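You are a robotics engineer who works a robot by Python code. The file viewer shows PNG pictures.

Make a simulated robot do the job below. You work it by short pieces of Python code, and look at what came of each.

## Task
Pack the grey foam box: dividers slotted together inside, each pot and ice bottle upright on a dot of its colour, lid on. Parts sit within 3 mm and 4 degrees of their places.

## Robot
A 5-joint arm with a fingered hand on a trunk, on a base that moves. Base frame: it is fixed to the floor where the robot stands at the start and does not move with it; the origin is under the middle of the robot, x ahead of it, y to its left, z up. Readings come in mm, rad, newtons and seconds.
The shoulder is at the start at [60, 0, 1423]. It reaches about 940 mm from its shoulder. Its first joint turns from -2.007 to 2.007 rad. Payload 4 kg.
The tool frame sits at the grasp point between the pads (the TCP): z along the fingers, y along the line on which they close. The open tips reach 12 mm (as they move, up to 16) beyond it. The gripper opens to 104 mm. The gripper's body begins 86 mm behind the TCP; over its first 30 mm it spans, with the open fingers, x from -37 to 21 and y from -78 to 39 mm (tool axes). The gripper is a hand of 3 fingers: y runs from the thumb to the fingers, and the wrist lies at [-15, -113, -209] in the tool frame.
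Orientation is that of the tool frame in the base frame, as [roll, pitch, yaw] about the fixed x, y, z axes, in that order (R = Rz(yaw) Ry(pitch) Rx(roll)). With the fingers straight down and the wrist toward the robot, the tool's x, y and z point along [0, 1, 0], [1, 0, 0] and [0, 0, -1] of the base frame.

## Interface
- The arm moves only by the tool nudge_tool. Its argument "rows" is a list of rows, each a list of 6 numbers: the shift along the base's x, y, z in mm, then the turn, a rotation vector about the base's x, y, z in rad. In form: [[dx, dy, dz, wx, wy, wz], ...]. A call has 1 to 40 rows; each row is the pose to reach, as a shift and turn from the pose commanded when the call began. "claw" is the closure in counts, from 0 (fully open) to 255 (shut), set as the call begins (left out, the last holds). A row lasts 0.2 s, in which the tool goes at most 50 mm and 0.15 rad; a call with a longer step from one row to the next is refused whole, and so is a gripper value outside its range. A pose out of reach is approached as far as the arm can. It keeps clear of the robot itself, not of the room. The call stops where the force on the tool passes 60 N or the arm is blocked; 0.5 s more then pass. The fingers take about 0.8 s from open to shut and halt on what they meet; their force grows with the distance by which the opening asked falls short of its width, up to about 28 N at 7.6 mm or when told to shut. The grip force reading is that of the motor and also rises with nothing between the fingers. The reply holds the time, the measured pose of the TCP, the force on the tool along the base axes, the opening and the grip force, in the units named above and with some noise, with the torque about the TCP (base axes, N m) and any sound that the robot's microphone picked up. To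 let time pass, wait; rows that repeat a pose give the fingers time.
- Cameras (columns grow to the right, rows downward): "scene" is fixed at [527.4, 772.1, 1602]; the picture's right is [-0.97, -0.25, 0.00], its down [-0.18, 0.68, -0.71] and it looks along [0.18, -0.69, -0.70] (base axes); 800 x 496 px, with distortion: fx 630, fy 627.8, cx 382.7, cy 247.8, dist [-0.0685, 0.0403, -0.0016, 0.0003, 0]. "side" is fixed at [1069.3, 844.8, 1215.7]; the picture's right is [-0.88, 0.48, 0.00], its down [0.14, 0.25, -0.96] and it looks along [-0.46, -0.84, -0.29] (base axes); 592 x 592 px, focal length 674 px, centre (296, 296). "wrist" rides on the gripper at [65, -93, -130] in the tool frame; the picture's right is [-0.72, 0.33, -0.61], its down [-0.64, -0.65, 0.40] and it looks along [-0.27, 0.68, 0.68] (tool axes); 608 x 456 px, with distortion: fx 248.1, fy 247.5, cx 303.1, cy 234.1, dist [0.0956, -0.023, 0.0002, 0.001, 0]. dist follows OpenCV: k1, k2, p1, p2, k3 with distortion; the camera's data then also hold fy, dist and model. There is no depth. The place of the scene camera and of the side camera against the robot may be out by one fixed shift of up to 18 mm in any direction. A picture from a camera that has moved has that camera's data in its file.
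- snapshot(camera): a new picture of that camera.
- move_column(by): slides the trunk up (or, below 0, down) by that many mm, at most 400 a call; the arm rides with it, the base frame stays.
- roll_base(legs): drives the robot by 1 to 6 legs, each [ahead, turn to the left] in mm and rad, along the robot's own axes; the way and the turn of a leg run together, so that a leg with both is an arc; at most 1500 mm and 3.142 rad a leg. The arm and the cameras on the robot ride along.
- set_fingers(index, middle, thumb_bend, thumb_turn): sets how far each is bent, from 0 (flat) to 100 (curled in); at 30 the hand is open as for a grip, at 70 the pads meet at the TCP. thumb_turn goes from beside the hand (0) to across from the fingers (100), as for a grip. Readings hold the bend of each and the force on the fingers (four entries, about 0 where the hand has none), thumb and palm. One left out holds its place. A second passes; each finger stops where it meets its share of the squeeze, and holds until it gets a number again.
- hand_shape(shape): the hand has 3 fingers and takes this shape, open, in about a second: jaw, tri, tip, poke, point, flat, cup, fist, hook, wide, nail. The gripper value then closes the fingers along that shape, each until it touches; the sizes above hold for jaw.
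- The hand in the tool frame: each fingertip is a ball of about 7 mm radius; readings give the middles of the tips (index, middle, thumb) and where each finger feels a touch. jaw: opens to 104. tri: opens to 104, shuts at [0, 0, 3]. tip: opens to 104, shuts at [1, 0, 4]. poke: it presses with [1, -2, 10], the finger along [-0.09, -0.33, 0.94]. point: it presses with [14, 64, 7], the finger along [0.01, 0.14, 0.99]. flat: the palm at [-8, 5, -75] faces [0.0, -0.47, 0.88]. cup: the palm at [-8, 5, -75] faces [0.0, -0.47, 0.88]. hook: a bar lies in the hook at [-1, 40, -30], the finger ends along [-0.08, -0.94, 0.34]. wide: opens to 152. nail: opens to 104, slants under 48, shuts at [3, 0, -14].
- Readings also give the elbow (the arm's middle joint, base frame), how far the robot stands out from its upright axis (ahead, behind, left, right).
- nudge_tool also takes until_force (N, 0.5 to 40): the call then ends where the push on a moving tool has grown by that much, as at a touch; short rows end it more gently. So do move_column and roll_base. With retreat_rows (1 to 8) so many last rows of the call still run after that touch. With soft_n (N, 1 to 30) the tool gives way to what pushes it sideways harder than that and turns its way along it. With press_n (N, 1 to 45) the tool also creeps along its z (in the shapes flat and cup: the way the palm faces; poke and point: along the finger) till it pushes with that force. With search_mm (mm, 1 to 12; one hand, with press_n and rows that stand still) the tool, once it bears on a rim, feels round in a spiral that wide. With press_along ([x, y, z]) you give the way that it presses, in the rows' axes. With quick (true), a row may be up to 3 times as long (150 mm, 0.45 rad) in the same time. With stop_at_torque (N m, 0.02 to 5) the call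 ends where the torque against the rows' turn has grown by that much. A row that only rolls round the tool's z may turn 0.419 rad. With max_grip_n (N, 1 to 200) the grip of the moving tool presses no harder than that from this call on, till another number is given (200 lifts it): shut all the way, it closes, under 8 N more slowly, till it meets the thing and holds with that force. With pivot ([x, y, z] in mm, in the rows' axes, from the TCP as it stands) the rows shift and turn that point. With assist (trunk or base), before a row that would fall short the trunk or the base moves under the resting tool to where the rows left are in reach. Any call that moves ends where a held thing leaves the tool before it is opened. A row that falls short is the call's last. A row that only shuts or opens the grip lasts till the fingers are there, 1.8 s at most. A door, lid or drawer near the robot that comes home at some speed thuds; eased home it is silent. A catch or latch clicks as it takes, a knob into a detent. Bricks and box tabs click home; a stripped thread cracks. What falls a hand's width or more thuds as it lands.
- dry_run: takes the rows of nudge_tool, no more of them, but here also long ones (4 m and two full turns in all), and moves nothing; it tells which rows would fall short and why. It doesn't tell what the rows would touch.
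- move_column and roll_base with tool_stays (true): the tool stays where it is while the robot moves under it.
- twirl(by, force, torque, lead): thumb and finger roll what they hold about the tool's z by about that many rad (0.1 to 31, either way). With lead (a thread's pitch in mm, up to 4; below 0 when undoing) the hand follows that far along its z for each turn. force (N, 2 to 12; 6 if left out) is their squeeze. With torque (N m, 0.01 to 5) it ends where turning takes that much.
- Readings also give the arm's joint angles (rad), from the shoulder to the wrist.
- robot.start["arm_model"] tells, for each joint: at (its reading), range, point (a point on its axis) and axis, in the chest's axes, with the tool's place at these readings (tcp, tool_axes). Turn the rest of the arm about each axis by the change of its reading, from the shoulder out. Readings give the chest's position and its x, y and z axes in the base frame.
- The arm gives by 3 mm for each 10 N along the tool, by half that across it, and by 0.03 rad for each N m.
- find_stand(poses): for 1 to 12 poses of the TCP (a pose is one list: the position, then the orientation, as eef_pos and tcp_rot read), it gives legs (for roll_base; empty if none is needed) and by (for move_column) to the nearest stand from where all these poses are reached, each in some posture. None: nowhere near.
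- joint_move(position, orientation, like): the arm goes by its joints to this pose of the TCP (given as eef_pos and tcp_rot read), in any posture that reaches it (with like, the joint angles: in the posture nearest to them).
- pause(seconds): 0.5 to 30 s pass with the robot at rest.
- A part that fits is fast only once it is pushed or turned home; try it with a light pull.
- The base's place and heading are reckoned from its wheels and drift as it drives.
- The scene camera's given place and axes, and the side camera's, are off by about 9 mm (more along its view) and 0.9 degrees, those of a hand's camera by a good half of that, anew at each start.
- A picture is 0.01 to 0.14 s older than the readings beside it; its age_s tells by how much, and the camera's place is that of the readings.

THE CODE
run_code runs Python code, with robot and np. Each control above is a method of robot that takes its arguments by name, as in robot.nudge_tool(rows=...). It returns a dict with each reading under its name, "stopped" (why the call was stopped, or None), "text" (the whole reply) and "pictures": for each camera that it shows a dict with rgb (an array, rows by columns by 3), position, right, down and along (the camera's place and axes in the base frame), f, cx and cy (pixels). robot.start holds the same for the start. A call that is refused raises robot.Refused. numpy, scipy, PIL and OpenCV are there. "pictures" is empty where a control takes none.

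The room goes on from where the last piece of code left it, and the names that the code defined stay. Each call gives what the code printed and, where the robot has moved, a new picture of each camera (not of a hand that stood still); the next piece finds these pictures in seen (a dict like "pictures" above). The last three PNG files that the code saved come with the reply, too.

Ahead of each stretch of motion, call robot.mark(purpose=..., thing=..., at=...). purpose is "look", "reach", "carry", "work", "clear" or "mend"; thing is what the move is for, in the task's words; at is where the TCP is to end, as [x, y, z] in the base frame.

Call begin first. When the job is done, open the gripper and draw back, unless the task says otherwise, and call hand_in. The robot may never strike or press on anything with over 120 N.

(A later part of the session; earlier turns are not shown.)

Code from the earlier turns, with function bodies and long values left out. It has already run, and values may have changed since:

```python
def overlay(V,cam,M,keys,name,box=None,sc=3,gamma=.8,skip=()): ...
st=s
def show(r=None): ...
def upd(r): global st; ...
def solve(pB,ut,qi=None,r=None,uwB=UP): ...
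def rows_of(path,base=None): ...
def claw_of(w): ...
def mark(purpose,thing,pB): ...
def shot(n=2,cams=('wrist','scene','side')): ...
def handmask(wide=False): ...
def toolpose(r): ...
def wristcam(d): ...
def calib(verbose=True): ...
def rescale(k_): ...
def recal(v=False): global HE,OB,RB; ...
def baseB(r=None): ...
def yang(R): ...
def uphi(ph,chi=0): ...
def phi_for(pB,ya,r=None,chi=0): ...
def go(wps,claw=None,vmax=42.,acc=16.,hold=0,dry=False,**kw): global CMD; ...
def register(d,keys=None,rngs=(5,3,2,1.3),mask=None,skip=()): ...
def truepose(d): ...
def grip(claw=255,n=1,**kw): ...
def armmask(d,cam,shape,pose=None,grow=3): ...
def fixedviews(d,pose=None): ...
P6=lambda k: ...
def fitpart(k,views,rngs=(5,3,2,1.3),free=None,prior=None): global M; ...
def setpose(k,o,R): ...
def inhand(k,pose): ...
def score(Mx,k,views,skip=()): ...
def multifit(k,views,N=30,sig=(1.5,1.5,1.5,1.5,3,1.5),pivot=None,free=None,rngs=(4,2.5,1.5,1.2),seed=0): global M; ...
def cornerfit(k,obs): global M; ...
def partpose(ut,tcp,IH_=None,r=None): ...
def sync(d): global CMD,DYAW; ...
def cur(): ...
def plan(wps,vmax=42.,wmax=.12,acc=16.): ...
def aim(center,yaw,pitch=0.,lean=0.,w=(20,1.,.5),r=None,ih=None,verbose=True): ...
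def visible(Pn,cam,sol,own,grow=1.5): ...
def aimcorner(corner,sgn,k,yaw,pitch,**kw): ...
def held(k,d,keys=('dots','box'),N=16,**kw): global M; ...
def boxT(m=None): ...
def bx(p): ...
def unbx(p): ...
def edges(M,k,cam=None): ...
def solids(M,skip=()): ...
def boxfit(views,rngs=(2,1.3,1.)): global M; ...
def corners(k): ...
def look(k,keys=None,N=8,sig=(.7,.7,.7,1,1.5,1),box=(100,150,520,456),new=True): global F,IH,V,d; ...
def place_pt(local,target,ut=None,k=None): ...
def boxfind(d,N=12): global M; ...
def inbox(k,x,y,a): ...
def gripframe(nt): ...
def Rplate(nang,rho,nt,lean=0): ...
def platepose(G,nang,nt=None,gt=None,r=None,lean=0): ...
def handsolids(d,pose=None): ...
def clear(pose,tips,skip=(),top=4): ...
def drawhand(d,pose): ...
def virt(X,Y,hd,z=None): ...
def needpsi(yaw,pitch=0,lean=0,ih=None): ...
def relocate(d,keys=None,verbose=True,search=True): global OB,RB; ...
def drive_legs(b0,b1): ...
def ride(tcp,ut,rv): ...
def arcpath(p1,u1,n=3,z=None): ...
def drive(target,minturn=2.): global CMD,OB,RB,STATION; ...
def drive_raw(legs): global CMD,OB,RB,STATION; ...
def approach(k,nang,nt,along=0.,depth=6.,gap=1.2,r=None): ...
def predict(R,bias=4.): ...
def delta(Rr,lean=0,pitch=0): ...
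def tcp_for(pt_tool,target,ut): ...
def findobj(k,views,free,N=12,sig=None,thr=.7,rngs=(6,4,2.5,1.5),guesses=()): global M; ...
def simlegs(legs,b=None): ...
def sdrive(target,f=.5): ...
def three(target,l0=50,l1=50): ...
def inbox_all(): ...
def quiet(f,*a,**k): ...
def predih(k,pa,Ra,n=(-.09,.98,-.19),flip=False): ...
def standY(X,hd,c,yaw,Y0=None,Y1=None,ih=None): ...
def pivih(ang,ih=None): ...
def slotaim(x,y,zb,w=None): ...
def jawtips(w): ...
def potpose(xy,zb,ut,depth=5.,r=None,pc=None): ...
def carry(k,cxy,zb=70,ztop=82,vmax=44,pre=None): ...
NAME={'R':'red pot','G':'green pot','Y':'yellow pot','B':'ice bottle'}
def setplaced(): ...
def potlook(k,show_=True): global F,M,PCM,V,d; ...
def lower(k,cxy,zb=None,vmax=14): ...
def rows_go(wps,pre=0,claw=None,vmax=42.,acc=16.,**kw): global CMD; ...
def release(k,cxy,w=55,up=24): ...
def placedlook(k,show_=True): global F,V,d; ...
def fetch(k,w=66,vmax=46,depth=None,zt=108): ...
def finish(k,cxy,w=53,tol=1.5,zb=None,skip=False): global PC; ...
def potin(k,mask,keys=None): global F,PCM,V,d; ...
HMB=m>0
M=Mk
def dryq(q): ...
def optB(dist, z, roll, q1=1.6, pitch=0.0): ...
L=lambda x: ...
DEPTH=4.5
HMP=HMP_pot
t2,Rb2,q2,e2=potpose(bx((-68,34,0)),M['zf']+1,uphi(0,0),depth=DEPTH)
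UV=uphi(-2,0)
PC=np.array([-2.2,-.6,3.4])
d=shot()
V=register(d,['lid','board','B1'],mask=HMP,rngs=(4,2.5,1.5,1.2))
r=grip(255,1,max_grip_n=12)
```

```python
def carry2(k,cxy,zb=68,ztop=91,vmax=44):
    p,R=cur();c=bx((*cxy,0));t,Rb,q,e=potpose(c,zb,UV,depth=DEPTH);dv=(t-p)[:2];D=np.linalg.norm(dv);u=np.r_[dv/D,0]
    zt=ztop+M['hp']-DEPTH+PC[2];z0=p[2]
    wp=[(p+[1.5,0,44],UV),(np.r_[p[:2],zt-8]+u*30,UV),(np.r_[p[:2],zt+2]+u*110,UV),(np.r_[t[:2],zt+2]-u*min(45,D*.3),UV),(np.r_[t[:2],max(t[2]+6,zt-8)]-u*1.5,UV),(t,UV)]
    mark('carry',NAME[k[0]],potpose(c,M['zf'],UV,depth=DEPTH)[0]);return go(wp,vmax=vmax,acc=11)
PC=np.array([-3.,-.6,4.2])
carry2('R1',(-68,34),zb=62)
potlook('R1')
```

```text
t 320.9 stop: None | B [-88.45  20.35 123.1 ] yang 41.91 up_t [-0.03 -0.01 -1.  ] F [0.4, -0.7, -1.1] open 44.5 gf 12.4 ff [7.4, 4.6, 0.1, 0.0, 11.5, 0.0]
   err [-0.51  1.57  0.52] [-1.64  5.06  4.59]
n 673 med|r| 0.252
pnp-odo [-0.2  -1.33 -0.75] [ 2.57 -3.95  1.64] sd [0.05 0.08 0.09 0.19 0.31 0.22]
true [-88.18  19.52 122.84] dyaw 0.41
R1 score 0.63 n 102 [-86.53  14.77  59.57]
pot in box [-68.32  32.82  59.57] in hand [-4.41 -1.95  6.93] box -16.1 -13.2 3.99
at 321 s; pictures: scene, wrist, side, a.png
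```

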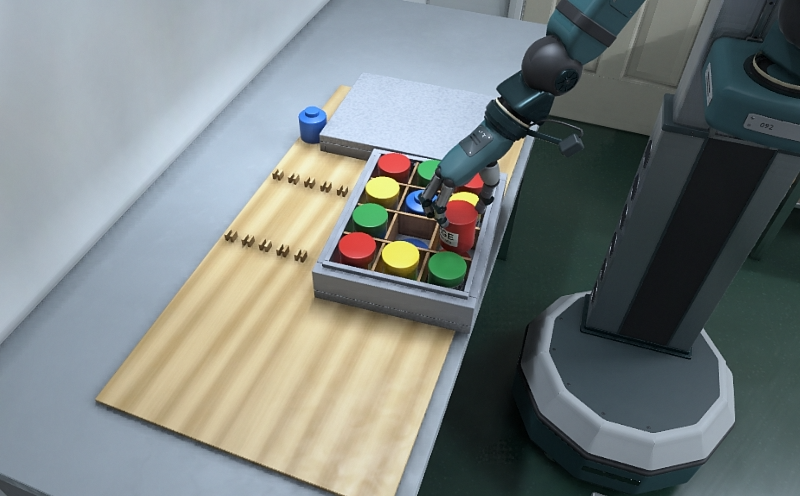

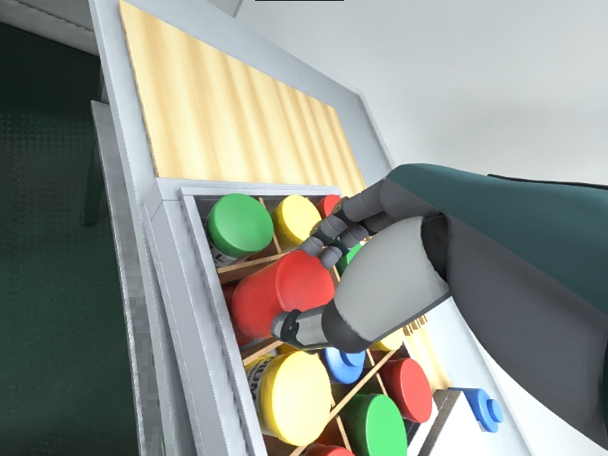

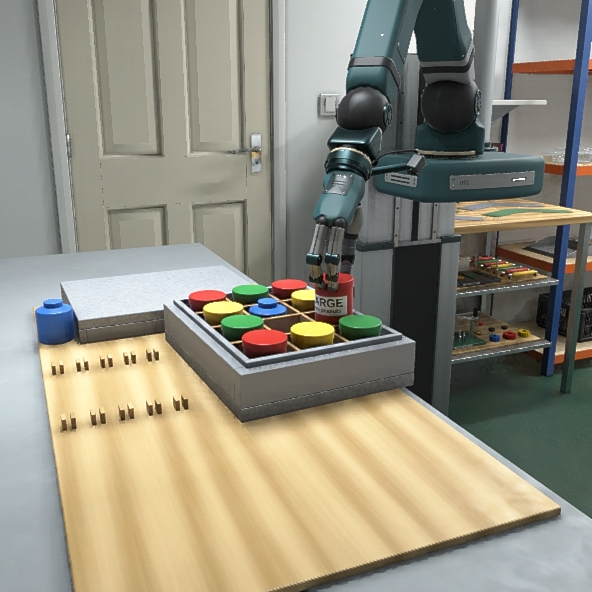

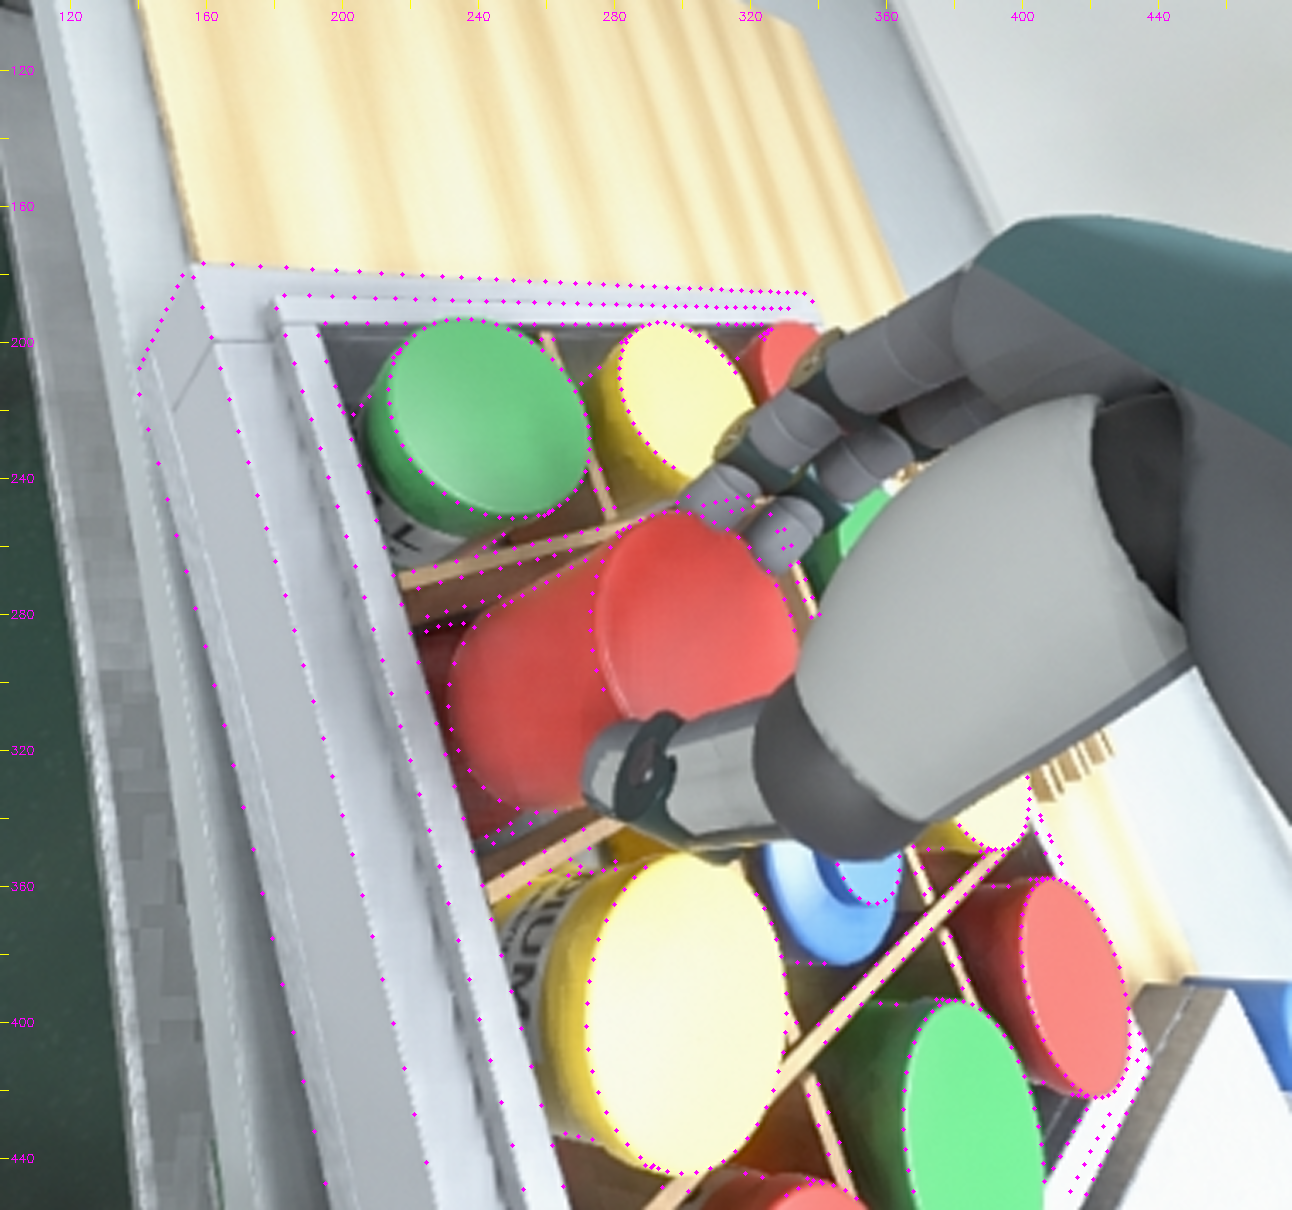

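```python
k='R1';r=lower(k,(-67.6,34.1),zb=M['zf']+.2,vmax=12);print(r['fingertips'],r.get('touch'))
PC0=PC.copy();PC=PCM.copy();potlook(k);PC=PC0
```

```text
t 322.4 stop: None | B [-89.18  22.34  82.  ] yang 41.91 up_t [-0.03 -0.01 -1.  ] F [-0.1, -0.7, 0.4] open 44.5 gf 11.6 ff [7.3, 4.6, 0.0, 0.1, 11.6, 0.0]
   err [-1.63  1.49  0.76] [-2.56  3.95  4.39]
[[6.5, 26.7, 4.0], [-12.2, 28.8, 3.5], [-0.8, -33.3, 2.7]] [[5.8, 22.7, 5.0], [-10.6, 25.2, 4.4], [-0.6, -28.2, 3.2]]
n 599 med|r| 0.261
pnp-odo [ 1.58 -1.93 -0.77] [ 2.99 -3.1   2.22] sd [0.04 0.08 0.07 0.18 0.26 0.23]
true [-87.24  21.04  81.63] dyaw 0.46
R1 score 0.73 n 64 [-84.96  16.41  18.8 ]
pot in box [-66.67  34.37  18.8 ] in hand [-4.75 -1.4   6.5 ] box -16.1 -13.2 4.01
at 322 s; pictures: scene, wrist, side, a.png
```

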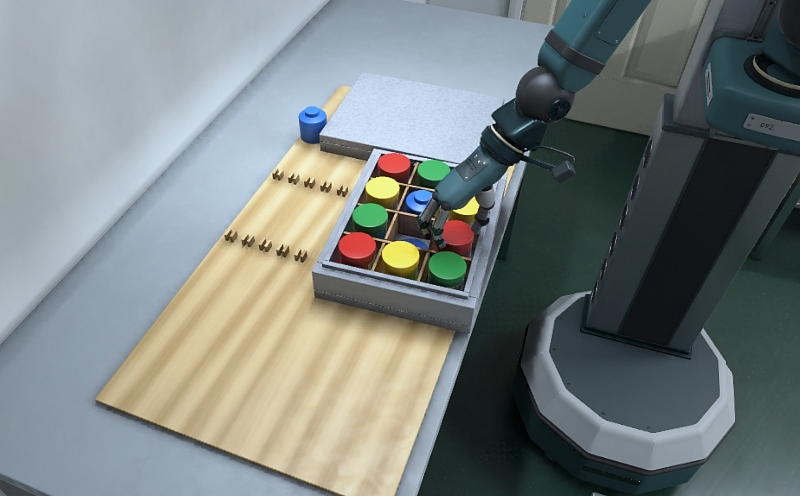

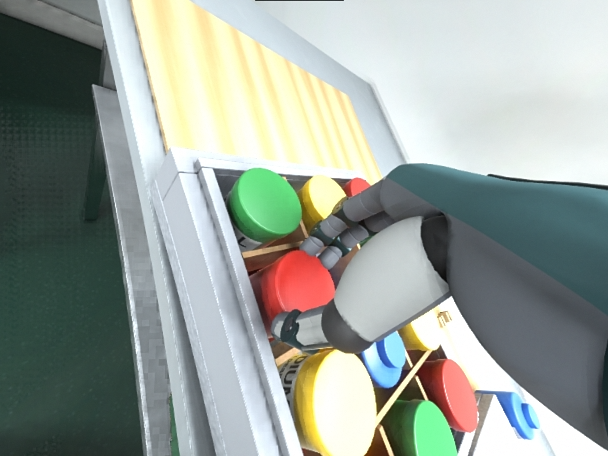

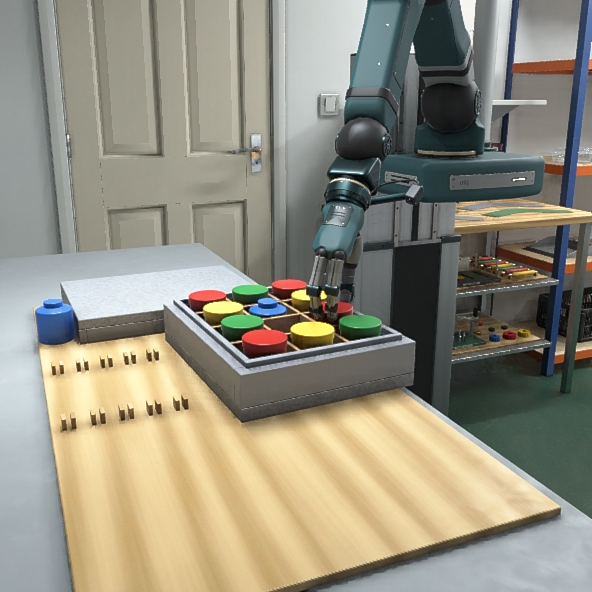

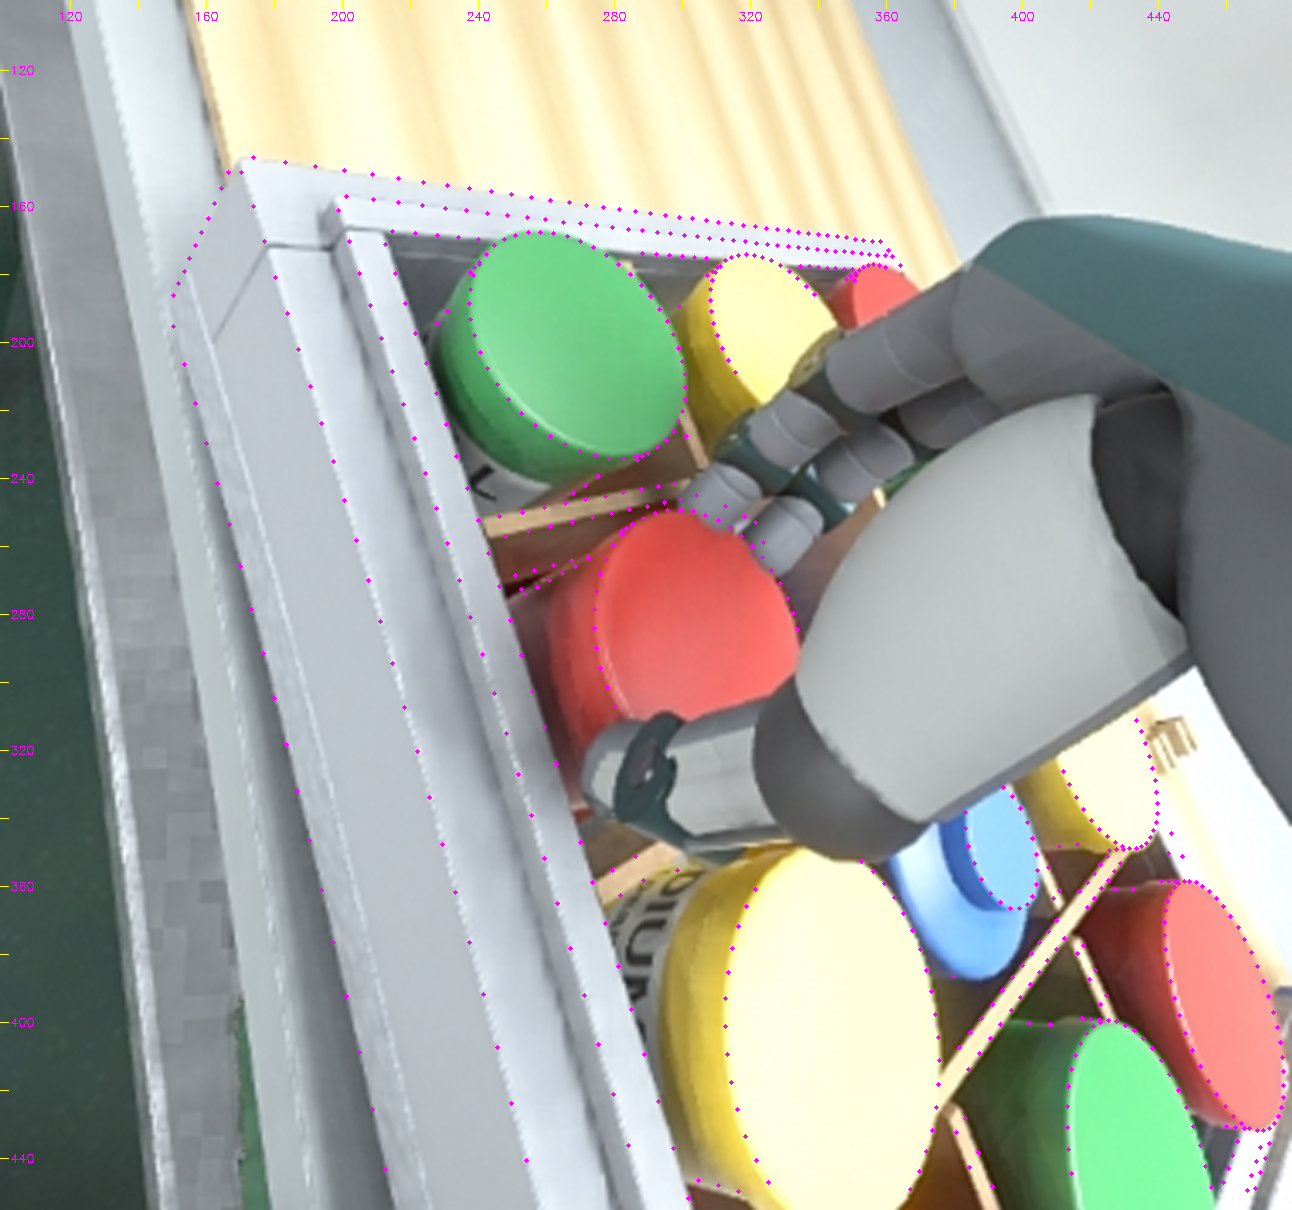

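```python
release('R1',(-68,34),w=53,up=22);placedlook('R1')
F=fixedviews(d,truepose(d))
findobj('B1',[V]+F,['B1_x','B1_y'],sig=[1.5,1.5],guesses=[(0,0)],rngs=(3,2,1.5,1.2),thr=.75)
findobj('lid',[V]+F,['lid_x','lid_y','lid_a'],guesses=[(0,0,0),(-2,0,0)],rngs=(3,2,1.5,1.2),thr=.6)
```

```text
t 324.5 stop: None | B [-88.22  22.52 103.7 ] yang 41.91 up_t [-0.03 -0.   -1.  ] F [-0.3, -0.8, -0.4] open 53.2 gf 0.1 ff [0.0, 0.0, 0.0, 0.0, 0.0, 0.2]
n 622 med|r| 0.249
pnp-odo [ 0.73 -2.18 -0.7 ] [ 1.97 -2.29  1.75] sd [0.05 0.08 0.08 0.19 0.29 0.22]
true [-87.23  20.79 103.29] dyaw 0.44
R1 score 0.86 n 107 [-85.71  16.6 ]
PLACED R1 [-67.36  34.58  17.77] box -16.1 -13.2 3.99
B1 score 0.85 n 126 [ 266.82 -226.74]
lid score 0.89 n 309 [  86.3  -312.26   91.95]
at 324 s; pictures: scene, wrist, side, a.png
```

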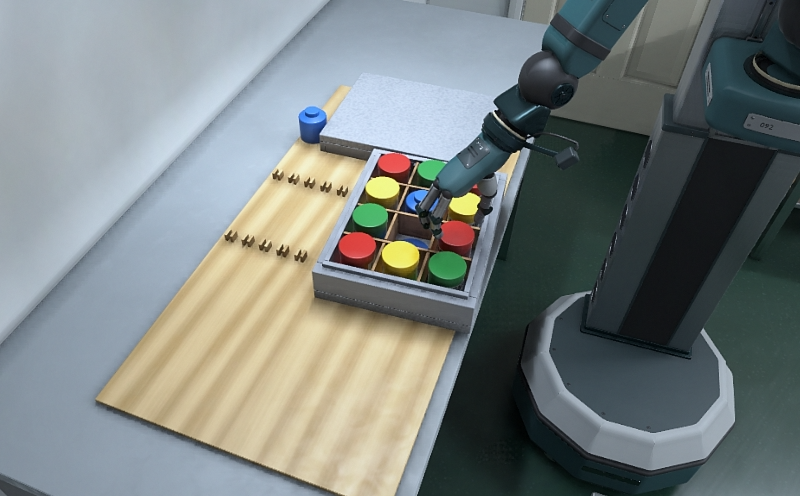

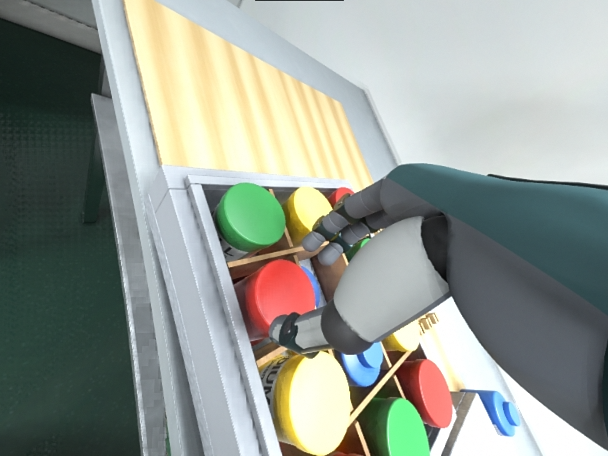

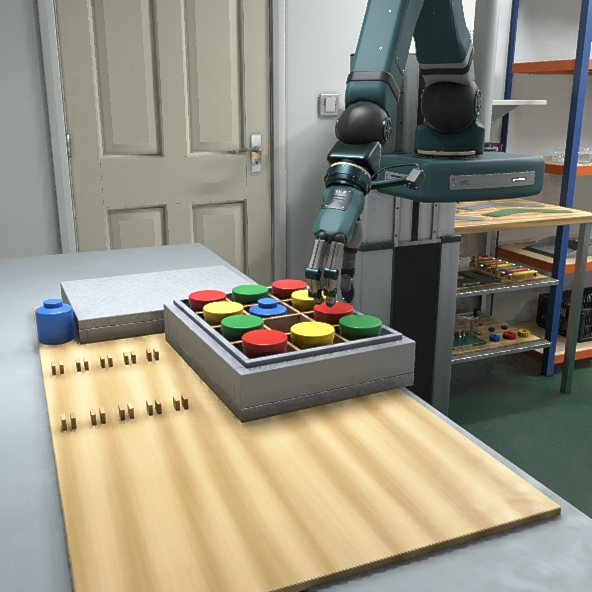

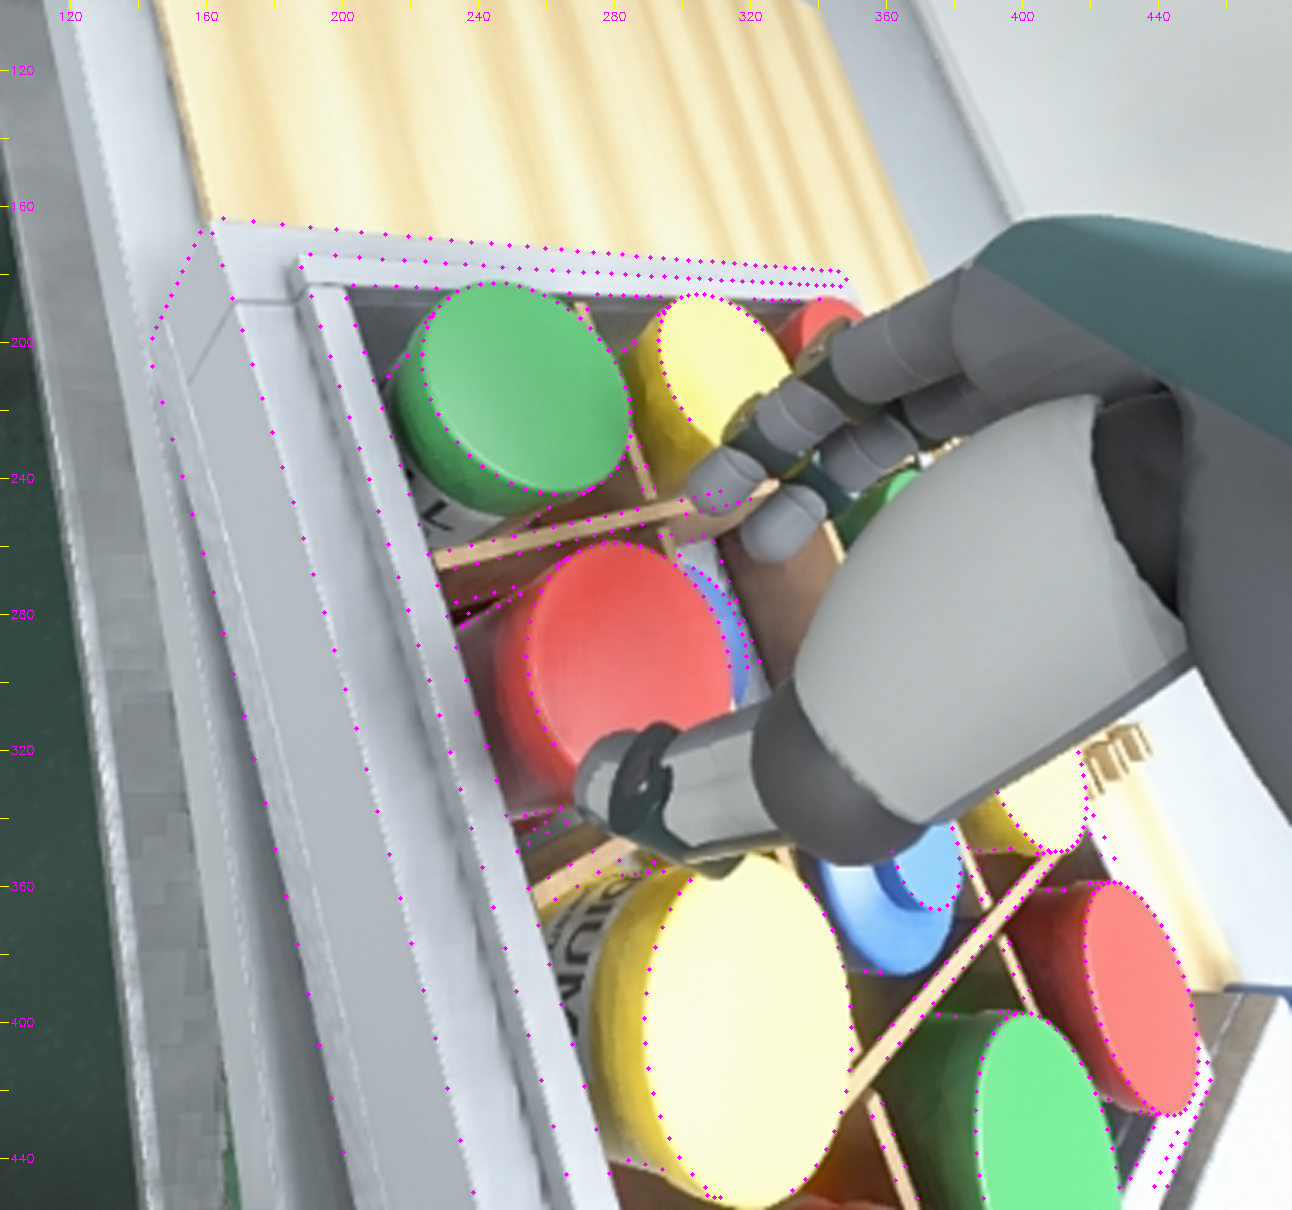

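```python
UV=uphi(0,0);PC=np.array([-2.,-.6,3.4]);k='B1'
p,R=cur();t,Rb,q,e=potpose(np.array([M[k+'_x'],M[k+'_y']]),0,UV,depth=1.0);print(t,clear((t,Rb),jawtips(42),top=3))
t2,Rb2,q2,e2=potpose(bx((0,34,0)),M['zf'],UV,depth=0.);print(clear((t2,Rb2),jawtips(40),skip=('B1',),top=4))
dv=(t-p)[:2];D=np.linalg.norm(dv);u=np.r_[dv/D,0]
mark('reach','ice bottle',t)
go([(np.r_[p[:2],114]+u*50,UV),(t+[0,0,40]-u*36,UV),(t+[0,0,20]-u*1,UV),(t,UV)],claw=claw_of(42),vmax=46,acc=11)
HMP=HMB
d=shot();V=register(d,['lid','board'],mask=HMP,rngs=(4,2.5,1.5,1.2));print(truepose(d)[0]);DEPTH=4.3;potin('B1',HMP);print(st['fingertips'],st.get('touch'))
overlay(V,V.cam,M,['B1','lid','board'],'a.png',(200,180,420,400),5)
```

```text
[ 267.14 -224.68   63.38] [('B1', (3.6, 32)), ('lid', (13.4, 32)), ('board', (52.0, 16))]
[('G2', (2.7, 18)), ('L1', (5.6, 16)), ('L2', (7.1, 32)), ('R1', (8.7, 33))]
t 327.6 stop: None | B [ 267.21 -225.04   64.79] yang 7.88 up_t [-0.01 -0.01 -1.  ] F [0.4, 0.6, 0.5] open 42.1 gf 0.0 ff [0.0, 0.1, 0.1, 0.1, 0.0, 0.1]
   err [ 0.06 -0.36  1.41] [-6.32  7.8   8.35]
n 86 med|r| 0.088
pnp-odo [-1.47 -0.95 -2.11] [ -1.19 -10.16   2.38] sd [0.38 0.24 0.74 1.51 2.51 1.06]
[ 267.14 -225.9    63.78]
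B1 score 0.84 n 115 [ 266.65 -226.17    0.43]
in hand [-0.14 -0.53  6.67]
[[6.5, 28.3, 3.5], [-10.5, 28.3, 3.6], [0.3, -28.2, 3.3]] None
at 328 s; pictures: scene, wrist, side, a.png
```

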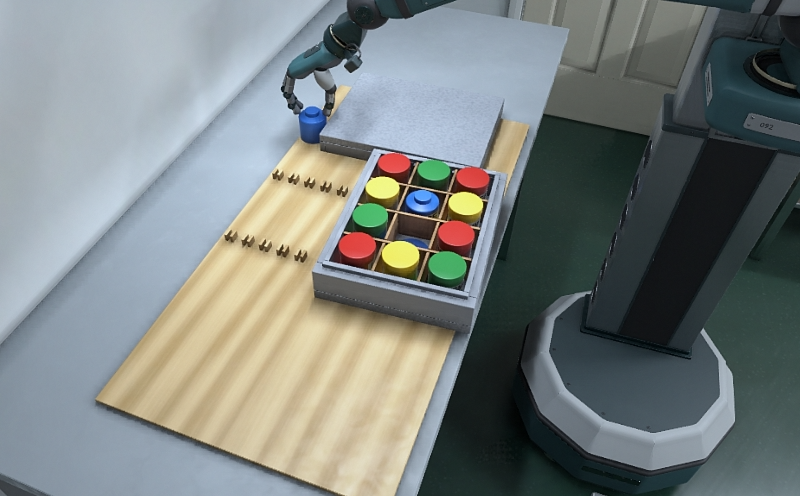

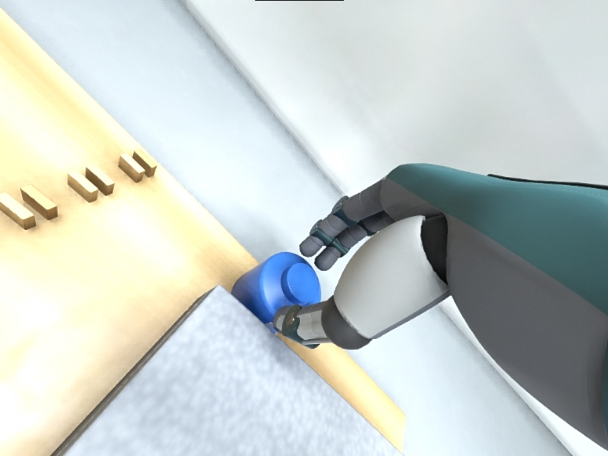

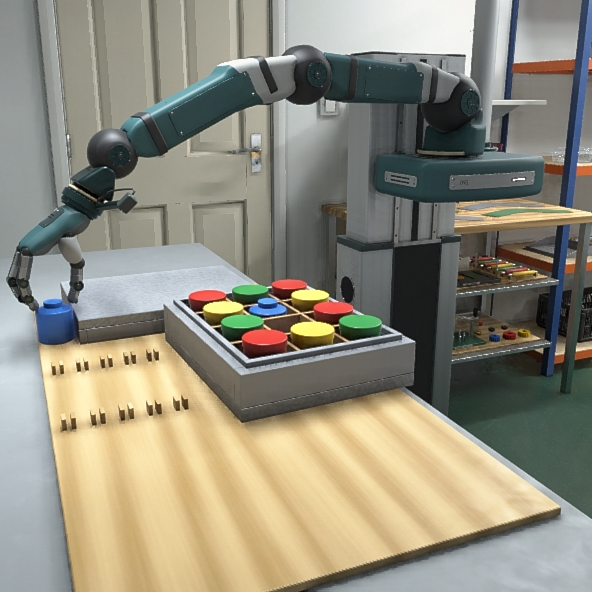

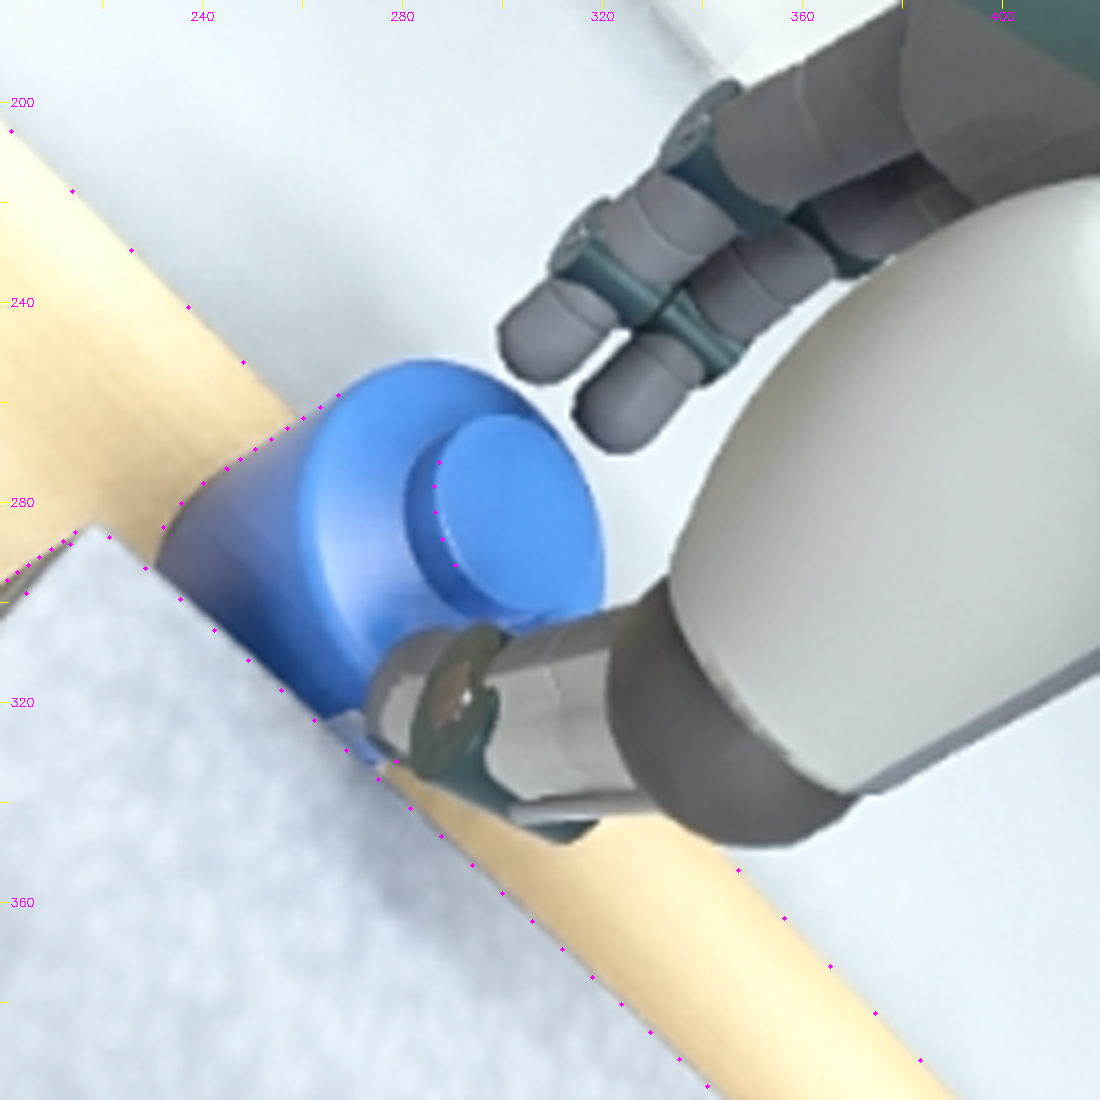

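```python
r=grip(255,1,max_grip_n=14);print(r['fingertips'],r.get('touch'))
if r['gripper_force']<8: r=grip(255,1,max_grip_n=14);print(r['fingertips'],r.get('touch'))
d=shot();V=register(d,['lid','board'],mask=HMP,rngs=(4,2.5,1.5,1.2));print(truepose(d)[0]);potin('B1',HMP)
overlay(V,V.cam,M,['B1','lid','board'],'a.png',(200,180,420,400),5)
```

```text
t 328.9 stop: None | B [ 264.94 -225.45   65.69] yang 8.00 up_t [-0.01 -0.01 -1.  ] F [-0.7, 1.3, 2.3] open 19.6 gf 12.8 ff [3.7, 3.3, 0.1, 0.0, 6.4, 0.1]
[[5.8, 14.9, 4.7], [-11.8, 16.2, 3.5], [0.4, -20.7, 3.5]] [[3.5, 11.1, 3.3], [-7.1, 12.8, 10.3], [-0.1, -15.3, 3.1]]
n 86 med|r| 0.1
pnp-odo [-0.02 -0.56 -2.94] [  0.39 -12.39   1.11] sd [0.37 0.23 0.73 1.48 2.45 1.05]
[ 266.54 -225.85   64.01]
B1 score 0.85 n 74 [ 264.42 -226.57    0.63]
in hand [-0.35 -2.25  6.68]
at 329 s; pictures: scene, wrist, side, a.png
```

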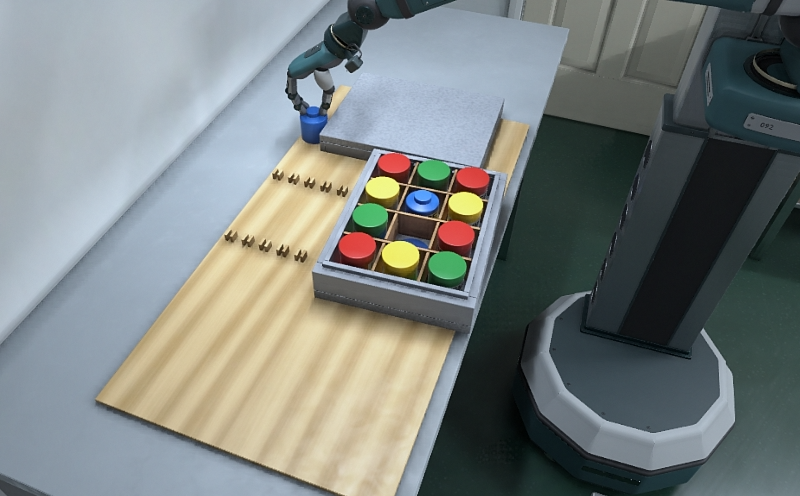

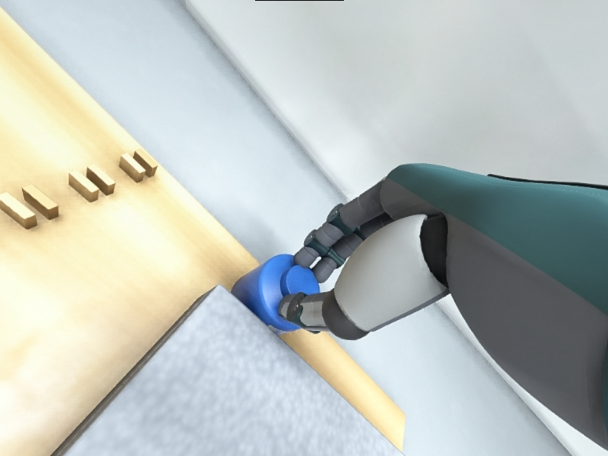

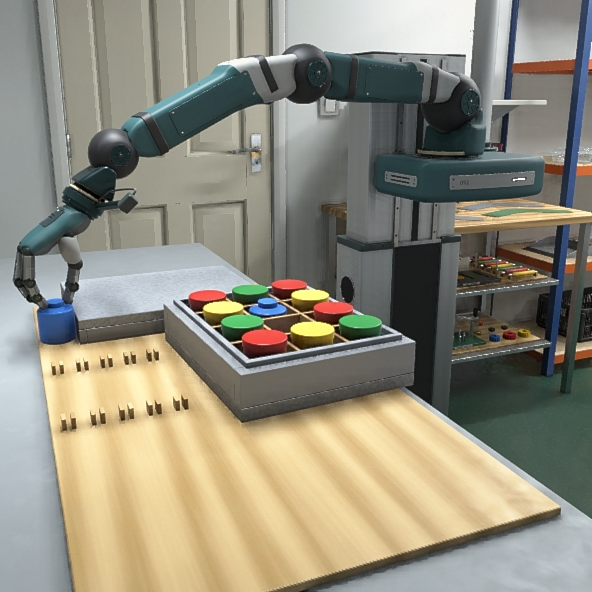

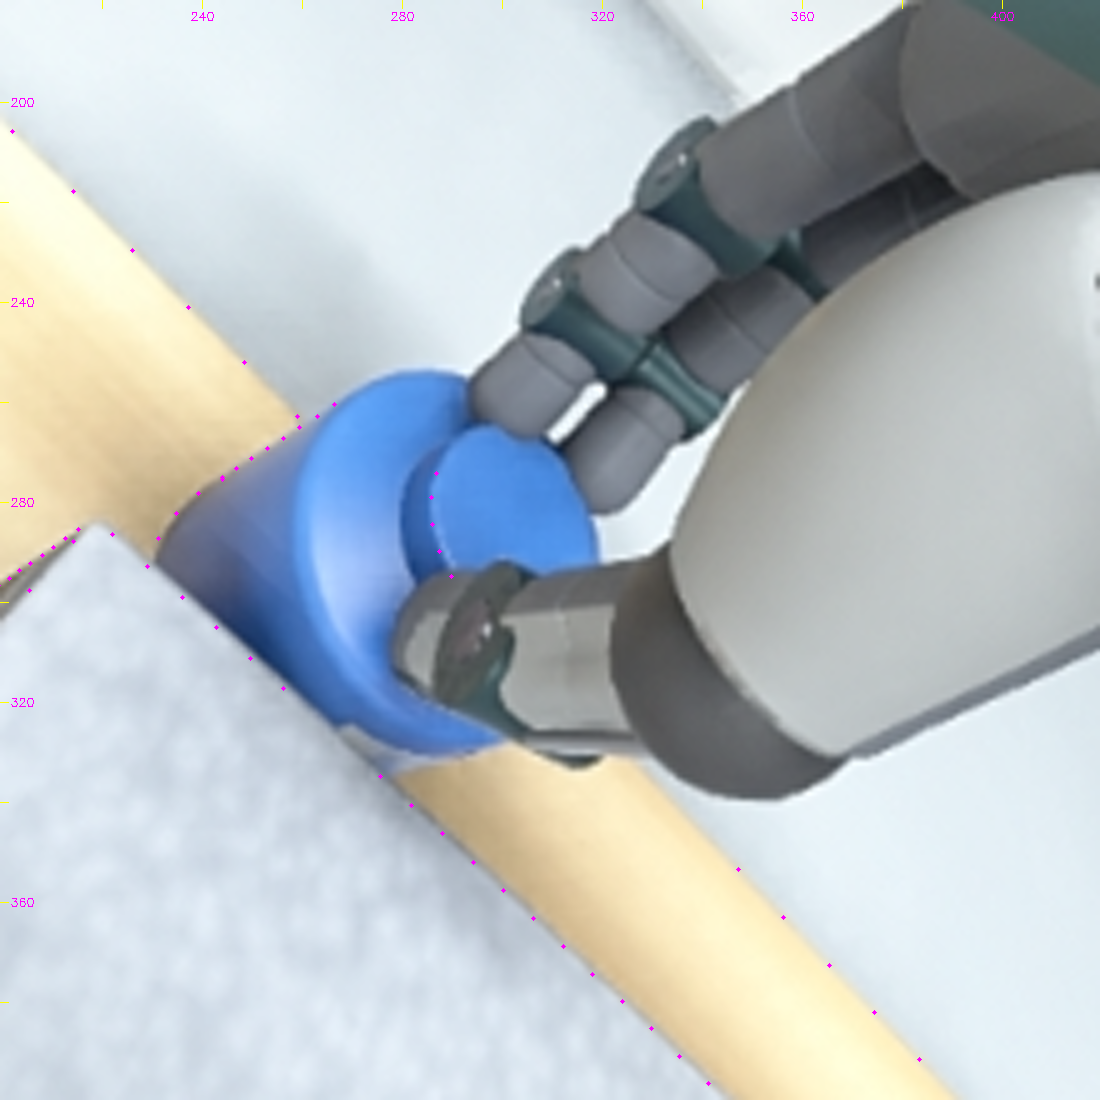

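```python
p,R=cur();PC=PCM.copy()
mark('carry','ice bottle',potpose(bx((0,34,0)),M['zf'],UV,depth=DEPTH)[0])
r=go([(p+[1.5,0,8],None)],vmax=6,acc=4);print(r['fingertips'],r.get('touch'))
M['B1_z']=7;M['B1_x']+=1.5
d=shot();V=register(d,['lid','board'],mask=HMP,rngs=(4,2.5,1.5,1.2));print(truepose(d)[0]);potin('B1',HMP)
overlay(V,V.cam,M,['B1','lid','board'],'a.png',(200,180,420,400),5)
```

```text
t 330.1 stop: None | B [ 266.54 -224.75   71.29] yang 7.88 up_t [-0.01 -0.01 -1.  ] F [0.0, -0.6, -1.6] open 18.6 gf 13.7 ff [8.9, 4.5, 0.0, 0.1, 13.0, 0.1]
   err [-2.11 -0.07 -0.09] [-8.16  6.54  8.41]
[[5.8, 14.9, 4.7], [-11.2, 14.9, 4.3], [0.2, -18.5, 3.0]] [[4.4, 11.4, 4.2], [-9.1, 11.5, 5.6], [-0.6, -14.0, 3.1]]
n 85 med|r| 0.093
pnp-odo [-0.12 -0.39 -2.39] [  1.22 -12.34   3.49] sd [0.39 0.24 0.76 1.53 2.6  1.04]
[ 268.16 -224.63   70.11]
B1 score 0.76 n 84 [ 266.45 -225.71    6.79]
in hand [-0.78 -1.88  6.64]
at 330 s; pictures: scene, wrist, side, a.png
```

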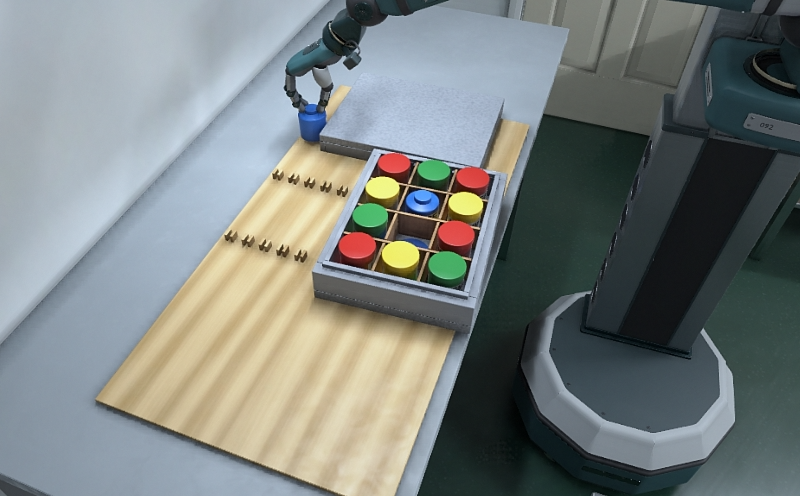

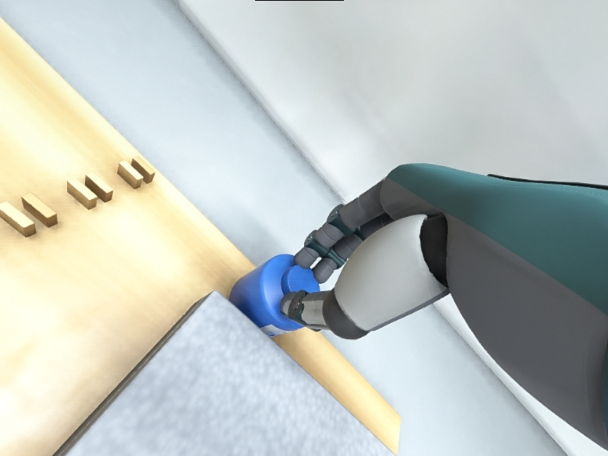

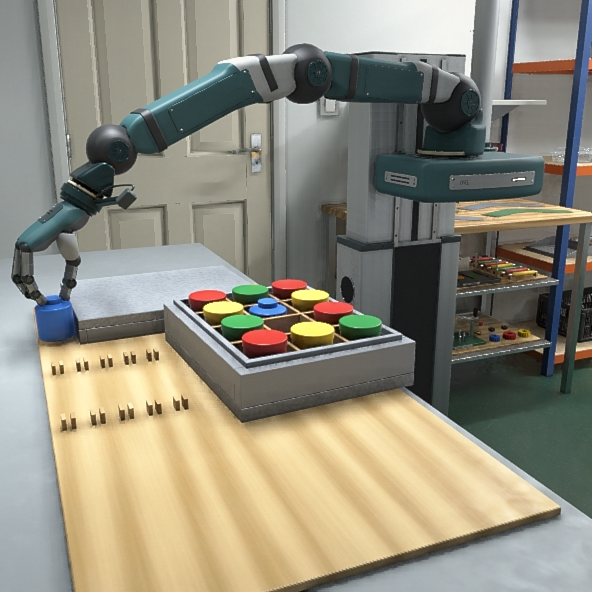

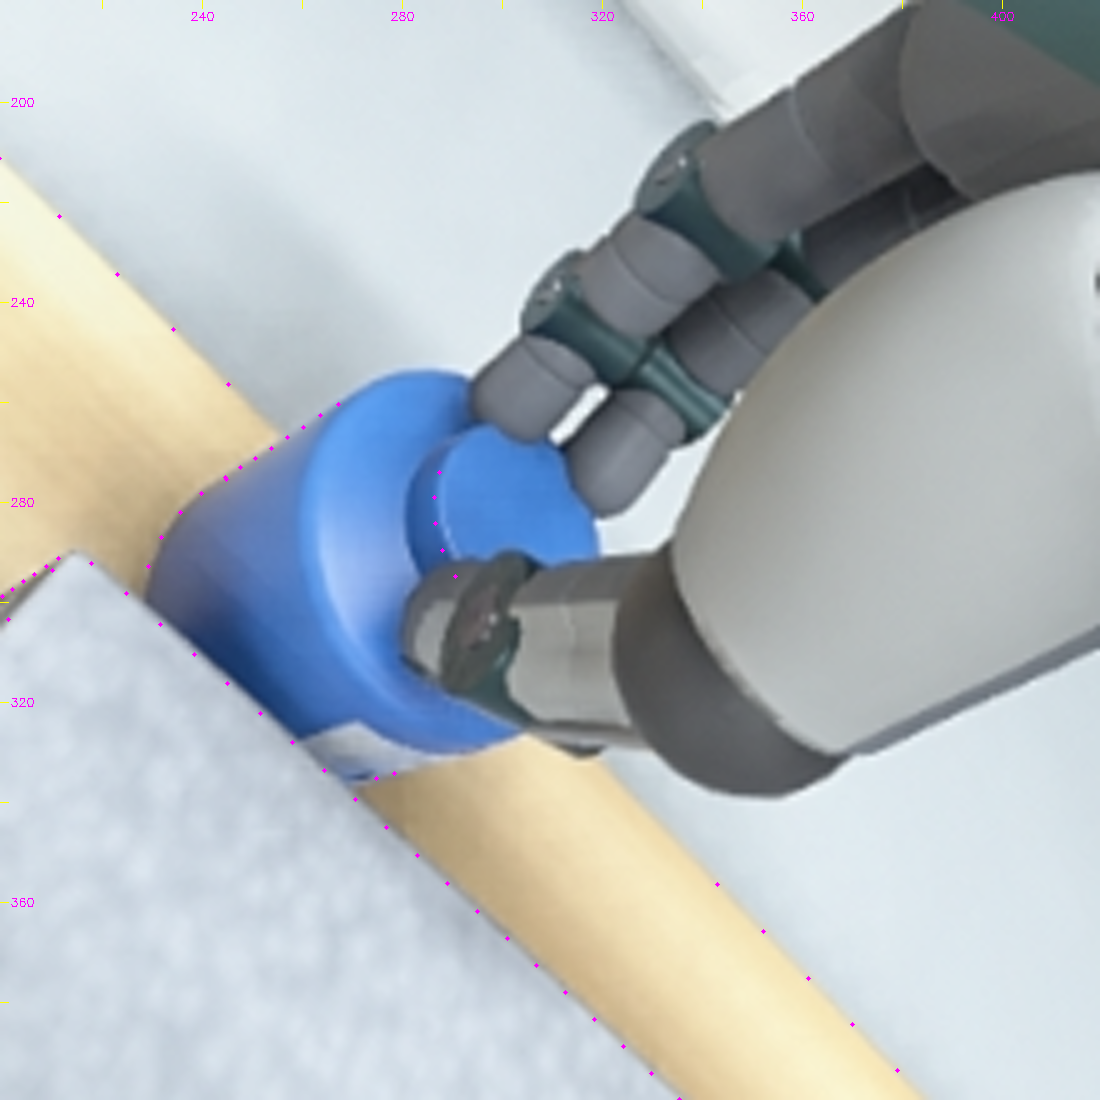

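```python
PC=PCM.copy();k='B1'
p,R=cur();c=bx((0,34,0));t,Rb,q,e=potpose(c,69,UV,depth=DEPTH);dv=(t-p)[:2];D=np.linalg.norm(dv);u=np.r_[dv/D,0];zt=92+M['hp']-DEPTH+PC[2]
mark('carry','ice bottle',potpose(c,M['zf'],UV,depth=DEPTH)[0])
r=go([(p+[1,2,38],UV),(np.r_[p[:2],zt-10]+u*30,UV),(np.r_[p[:2],zt+1]+u*105,UV),(np.r_[t[:2],zt+1]-u*45,UV),(np.r_[t[:2],zt-8]-u*1.5,UV),(t,UV)],vmax=40,acc=9)
print(r['fingertips'],r.get('touch'))
potlook('B1')
```

```text
t 333.8 stop: None | B [-18.84  23.18 132.37] yang 35.44 up_t [-0.01 -0.01 -1.  ] F [-0.1, 0.0, -0.7] open 18.2 gf 14.5 ff [7.9, 4.6, 0.0, 0.1, 12.4, 0.0]
   err [-1.45  0.77  0.05] [-10.61   6.94   9.1 ]
[[5.8, 14.9, 4.7], [-11.2, 14.9, 4.3], [0.2, -18.5, 3.0]] [[4.8, 11.3, 4.2], [-9.3, 11.4, 3.8], [-0.7, -14.4, 2.6]]
n 724 med|r| 0.269
pnp-odo [ 0.35 -1.98 -0.95] [ 4.3  -3.95  2.58] sd [0.07 0.06 0.07 0.2  0.32 0.19]
true [-17.99  22.05 131.88] dyaw 0.40
B1 score 0.73 n 97 [-18.41  20.34  68.79]
pot in box [ 0.01 33.62 68.79] in hand [-1.12 -1.3   6.42] box -16.1 -13.2 4.01
at 334 s; pictures: scene, wrist, side, a.png
```

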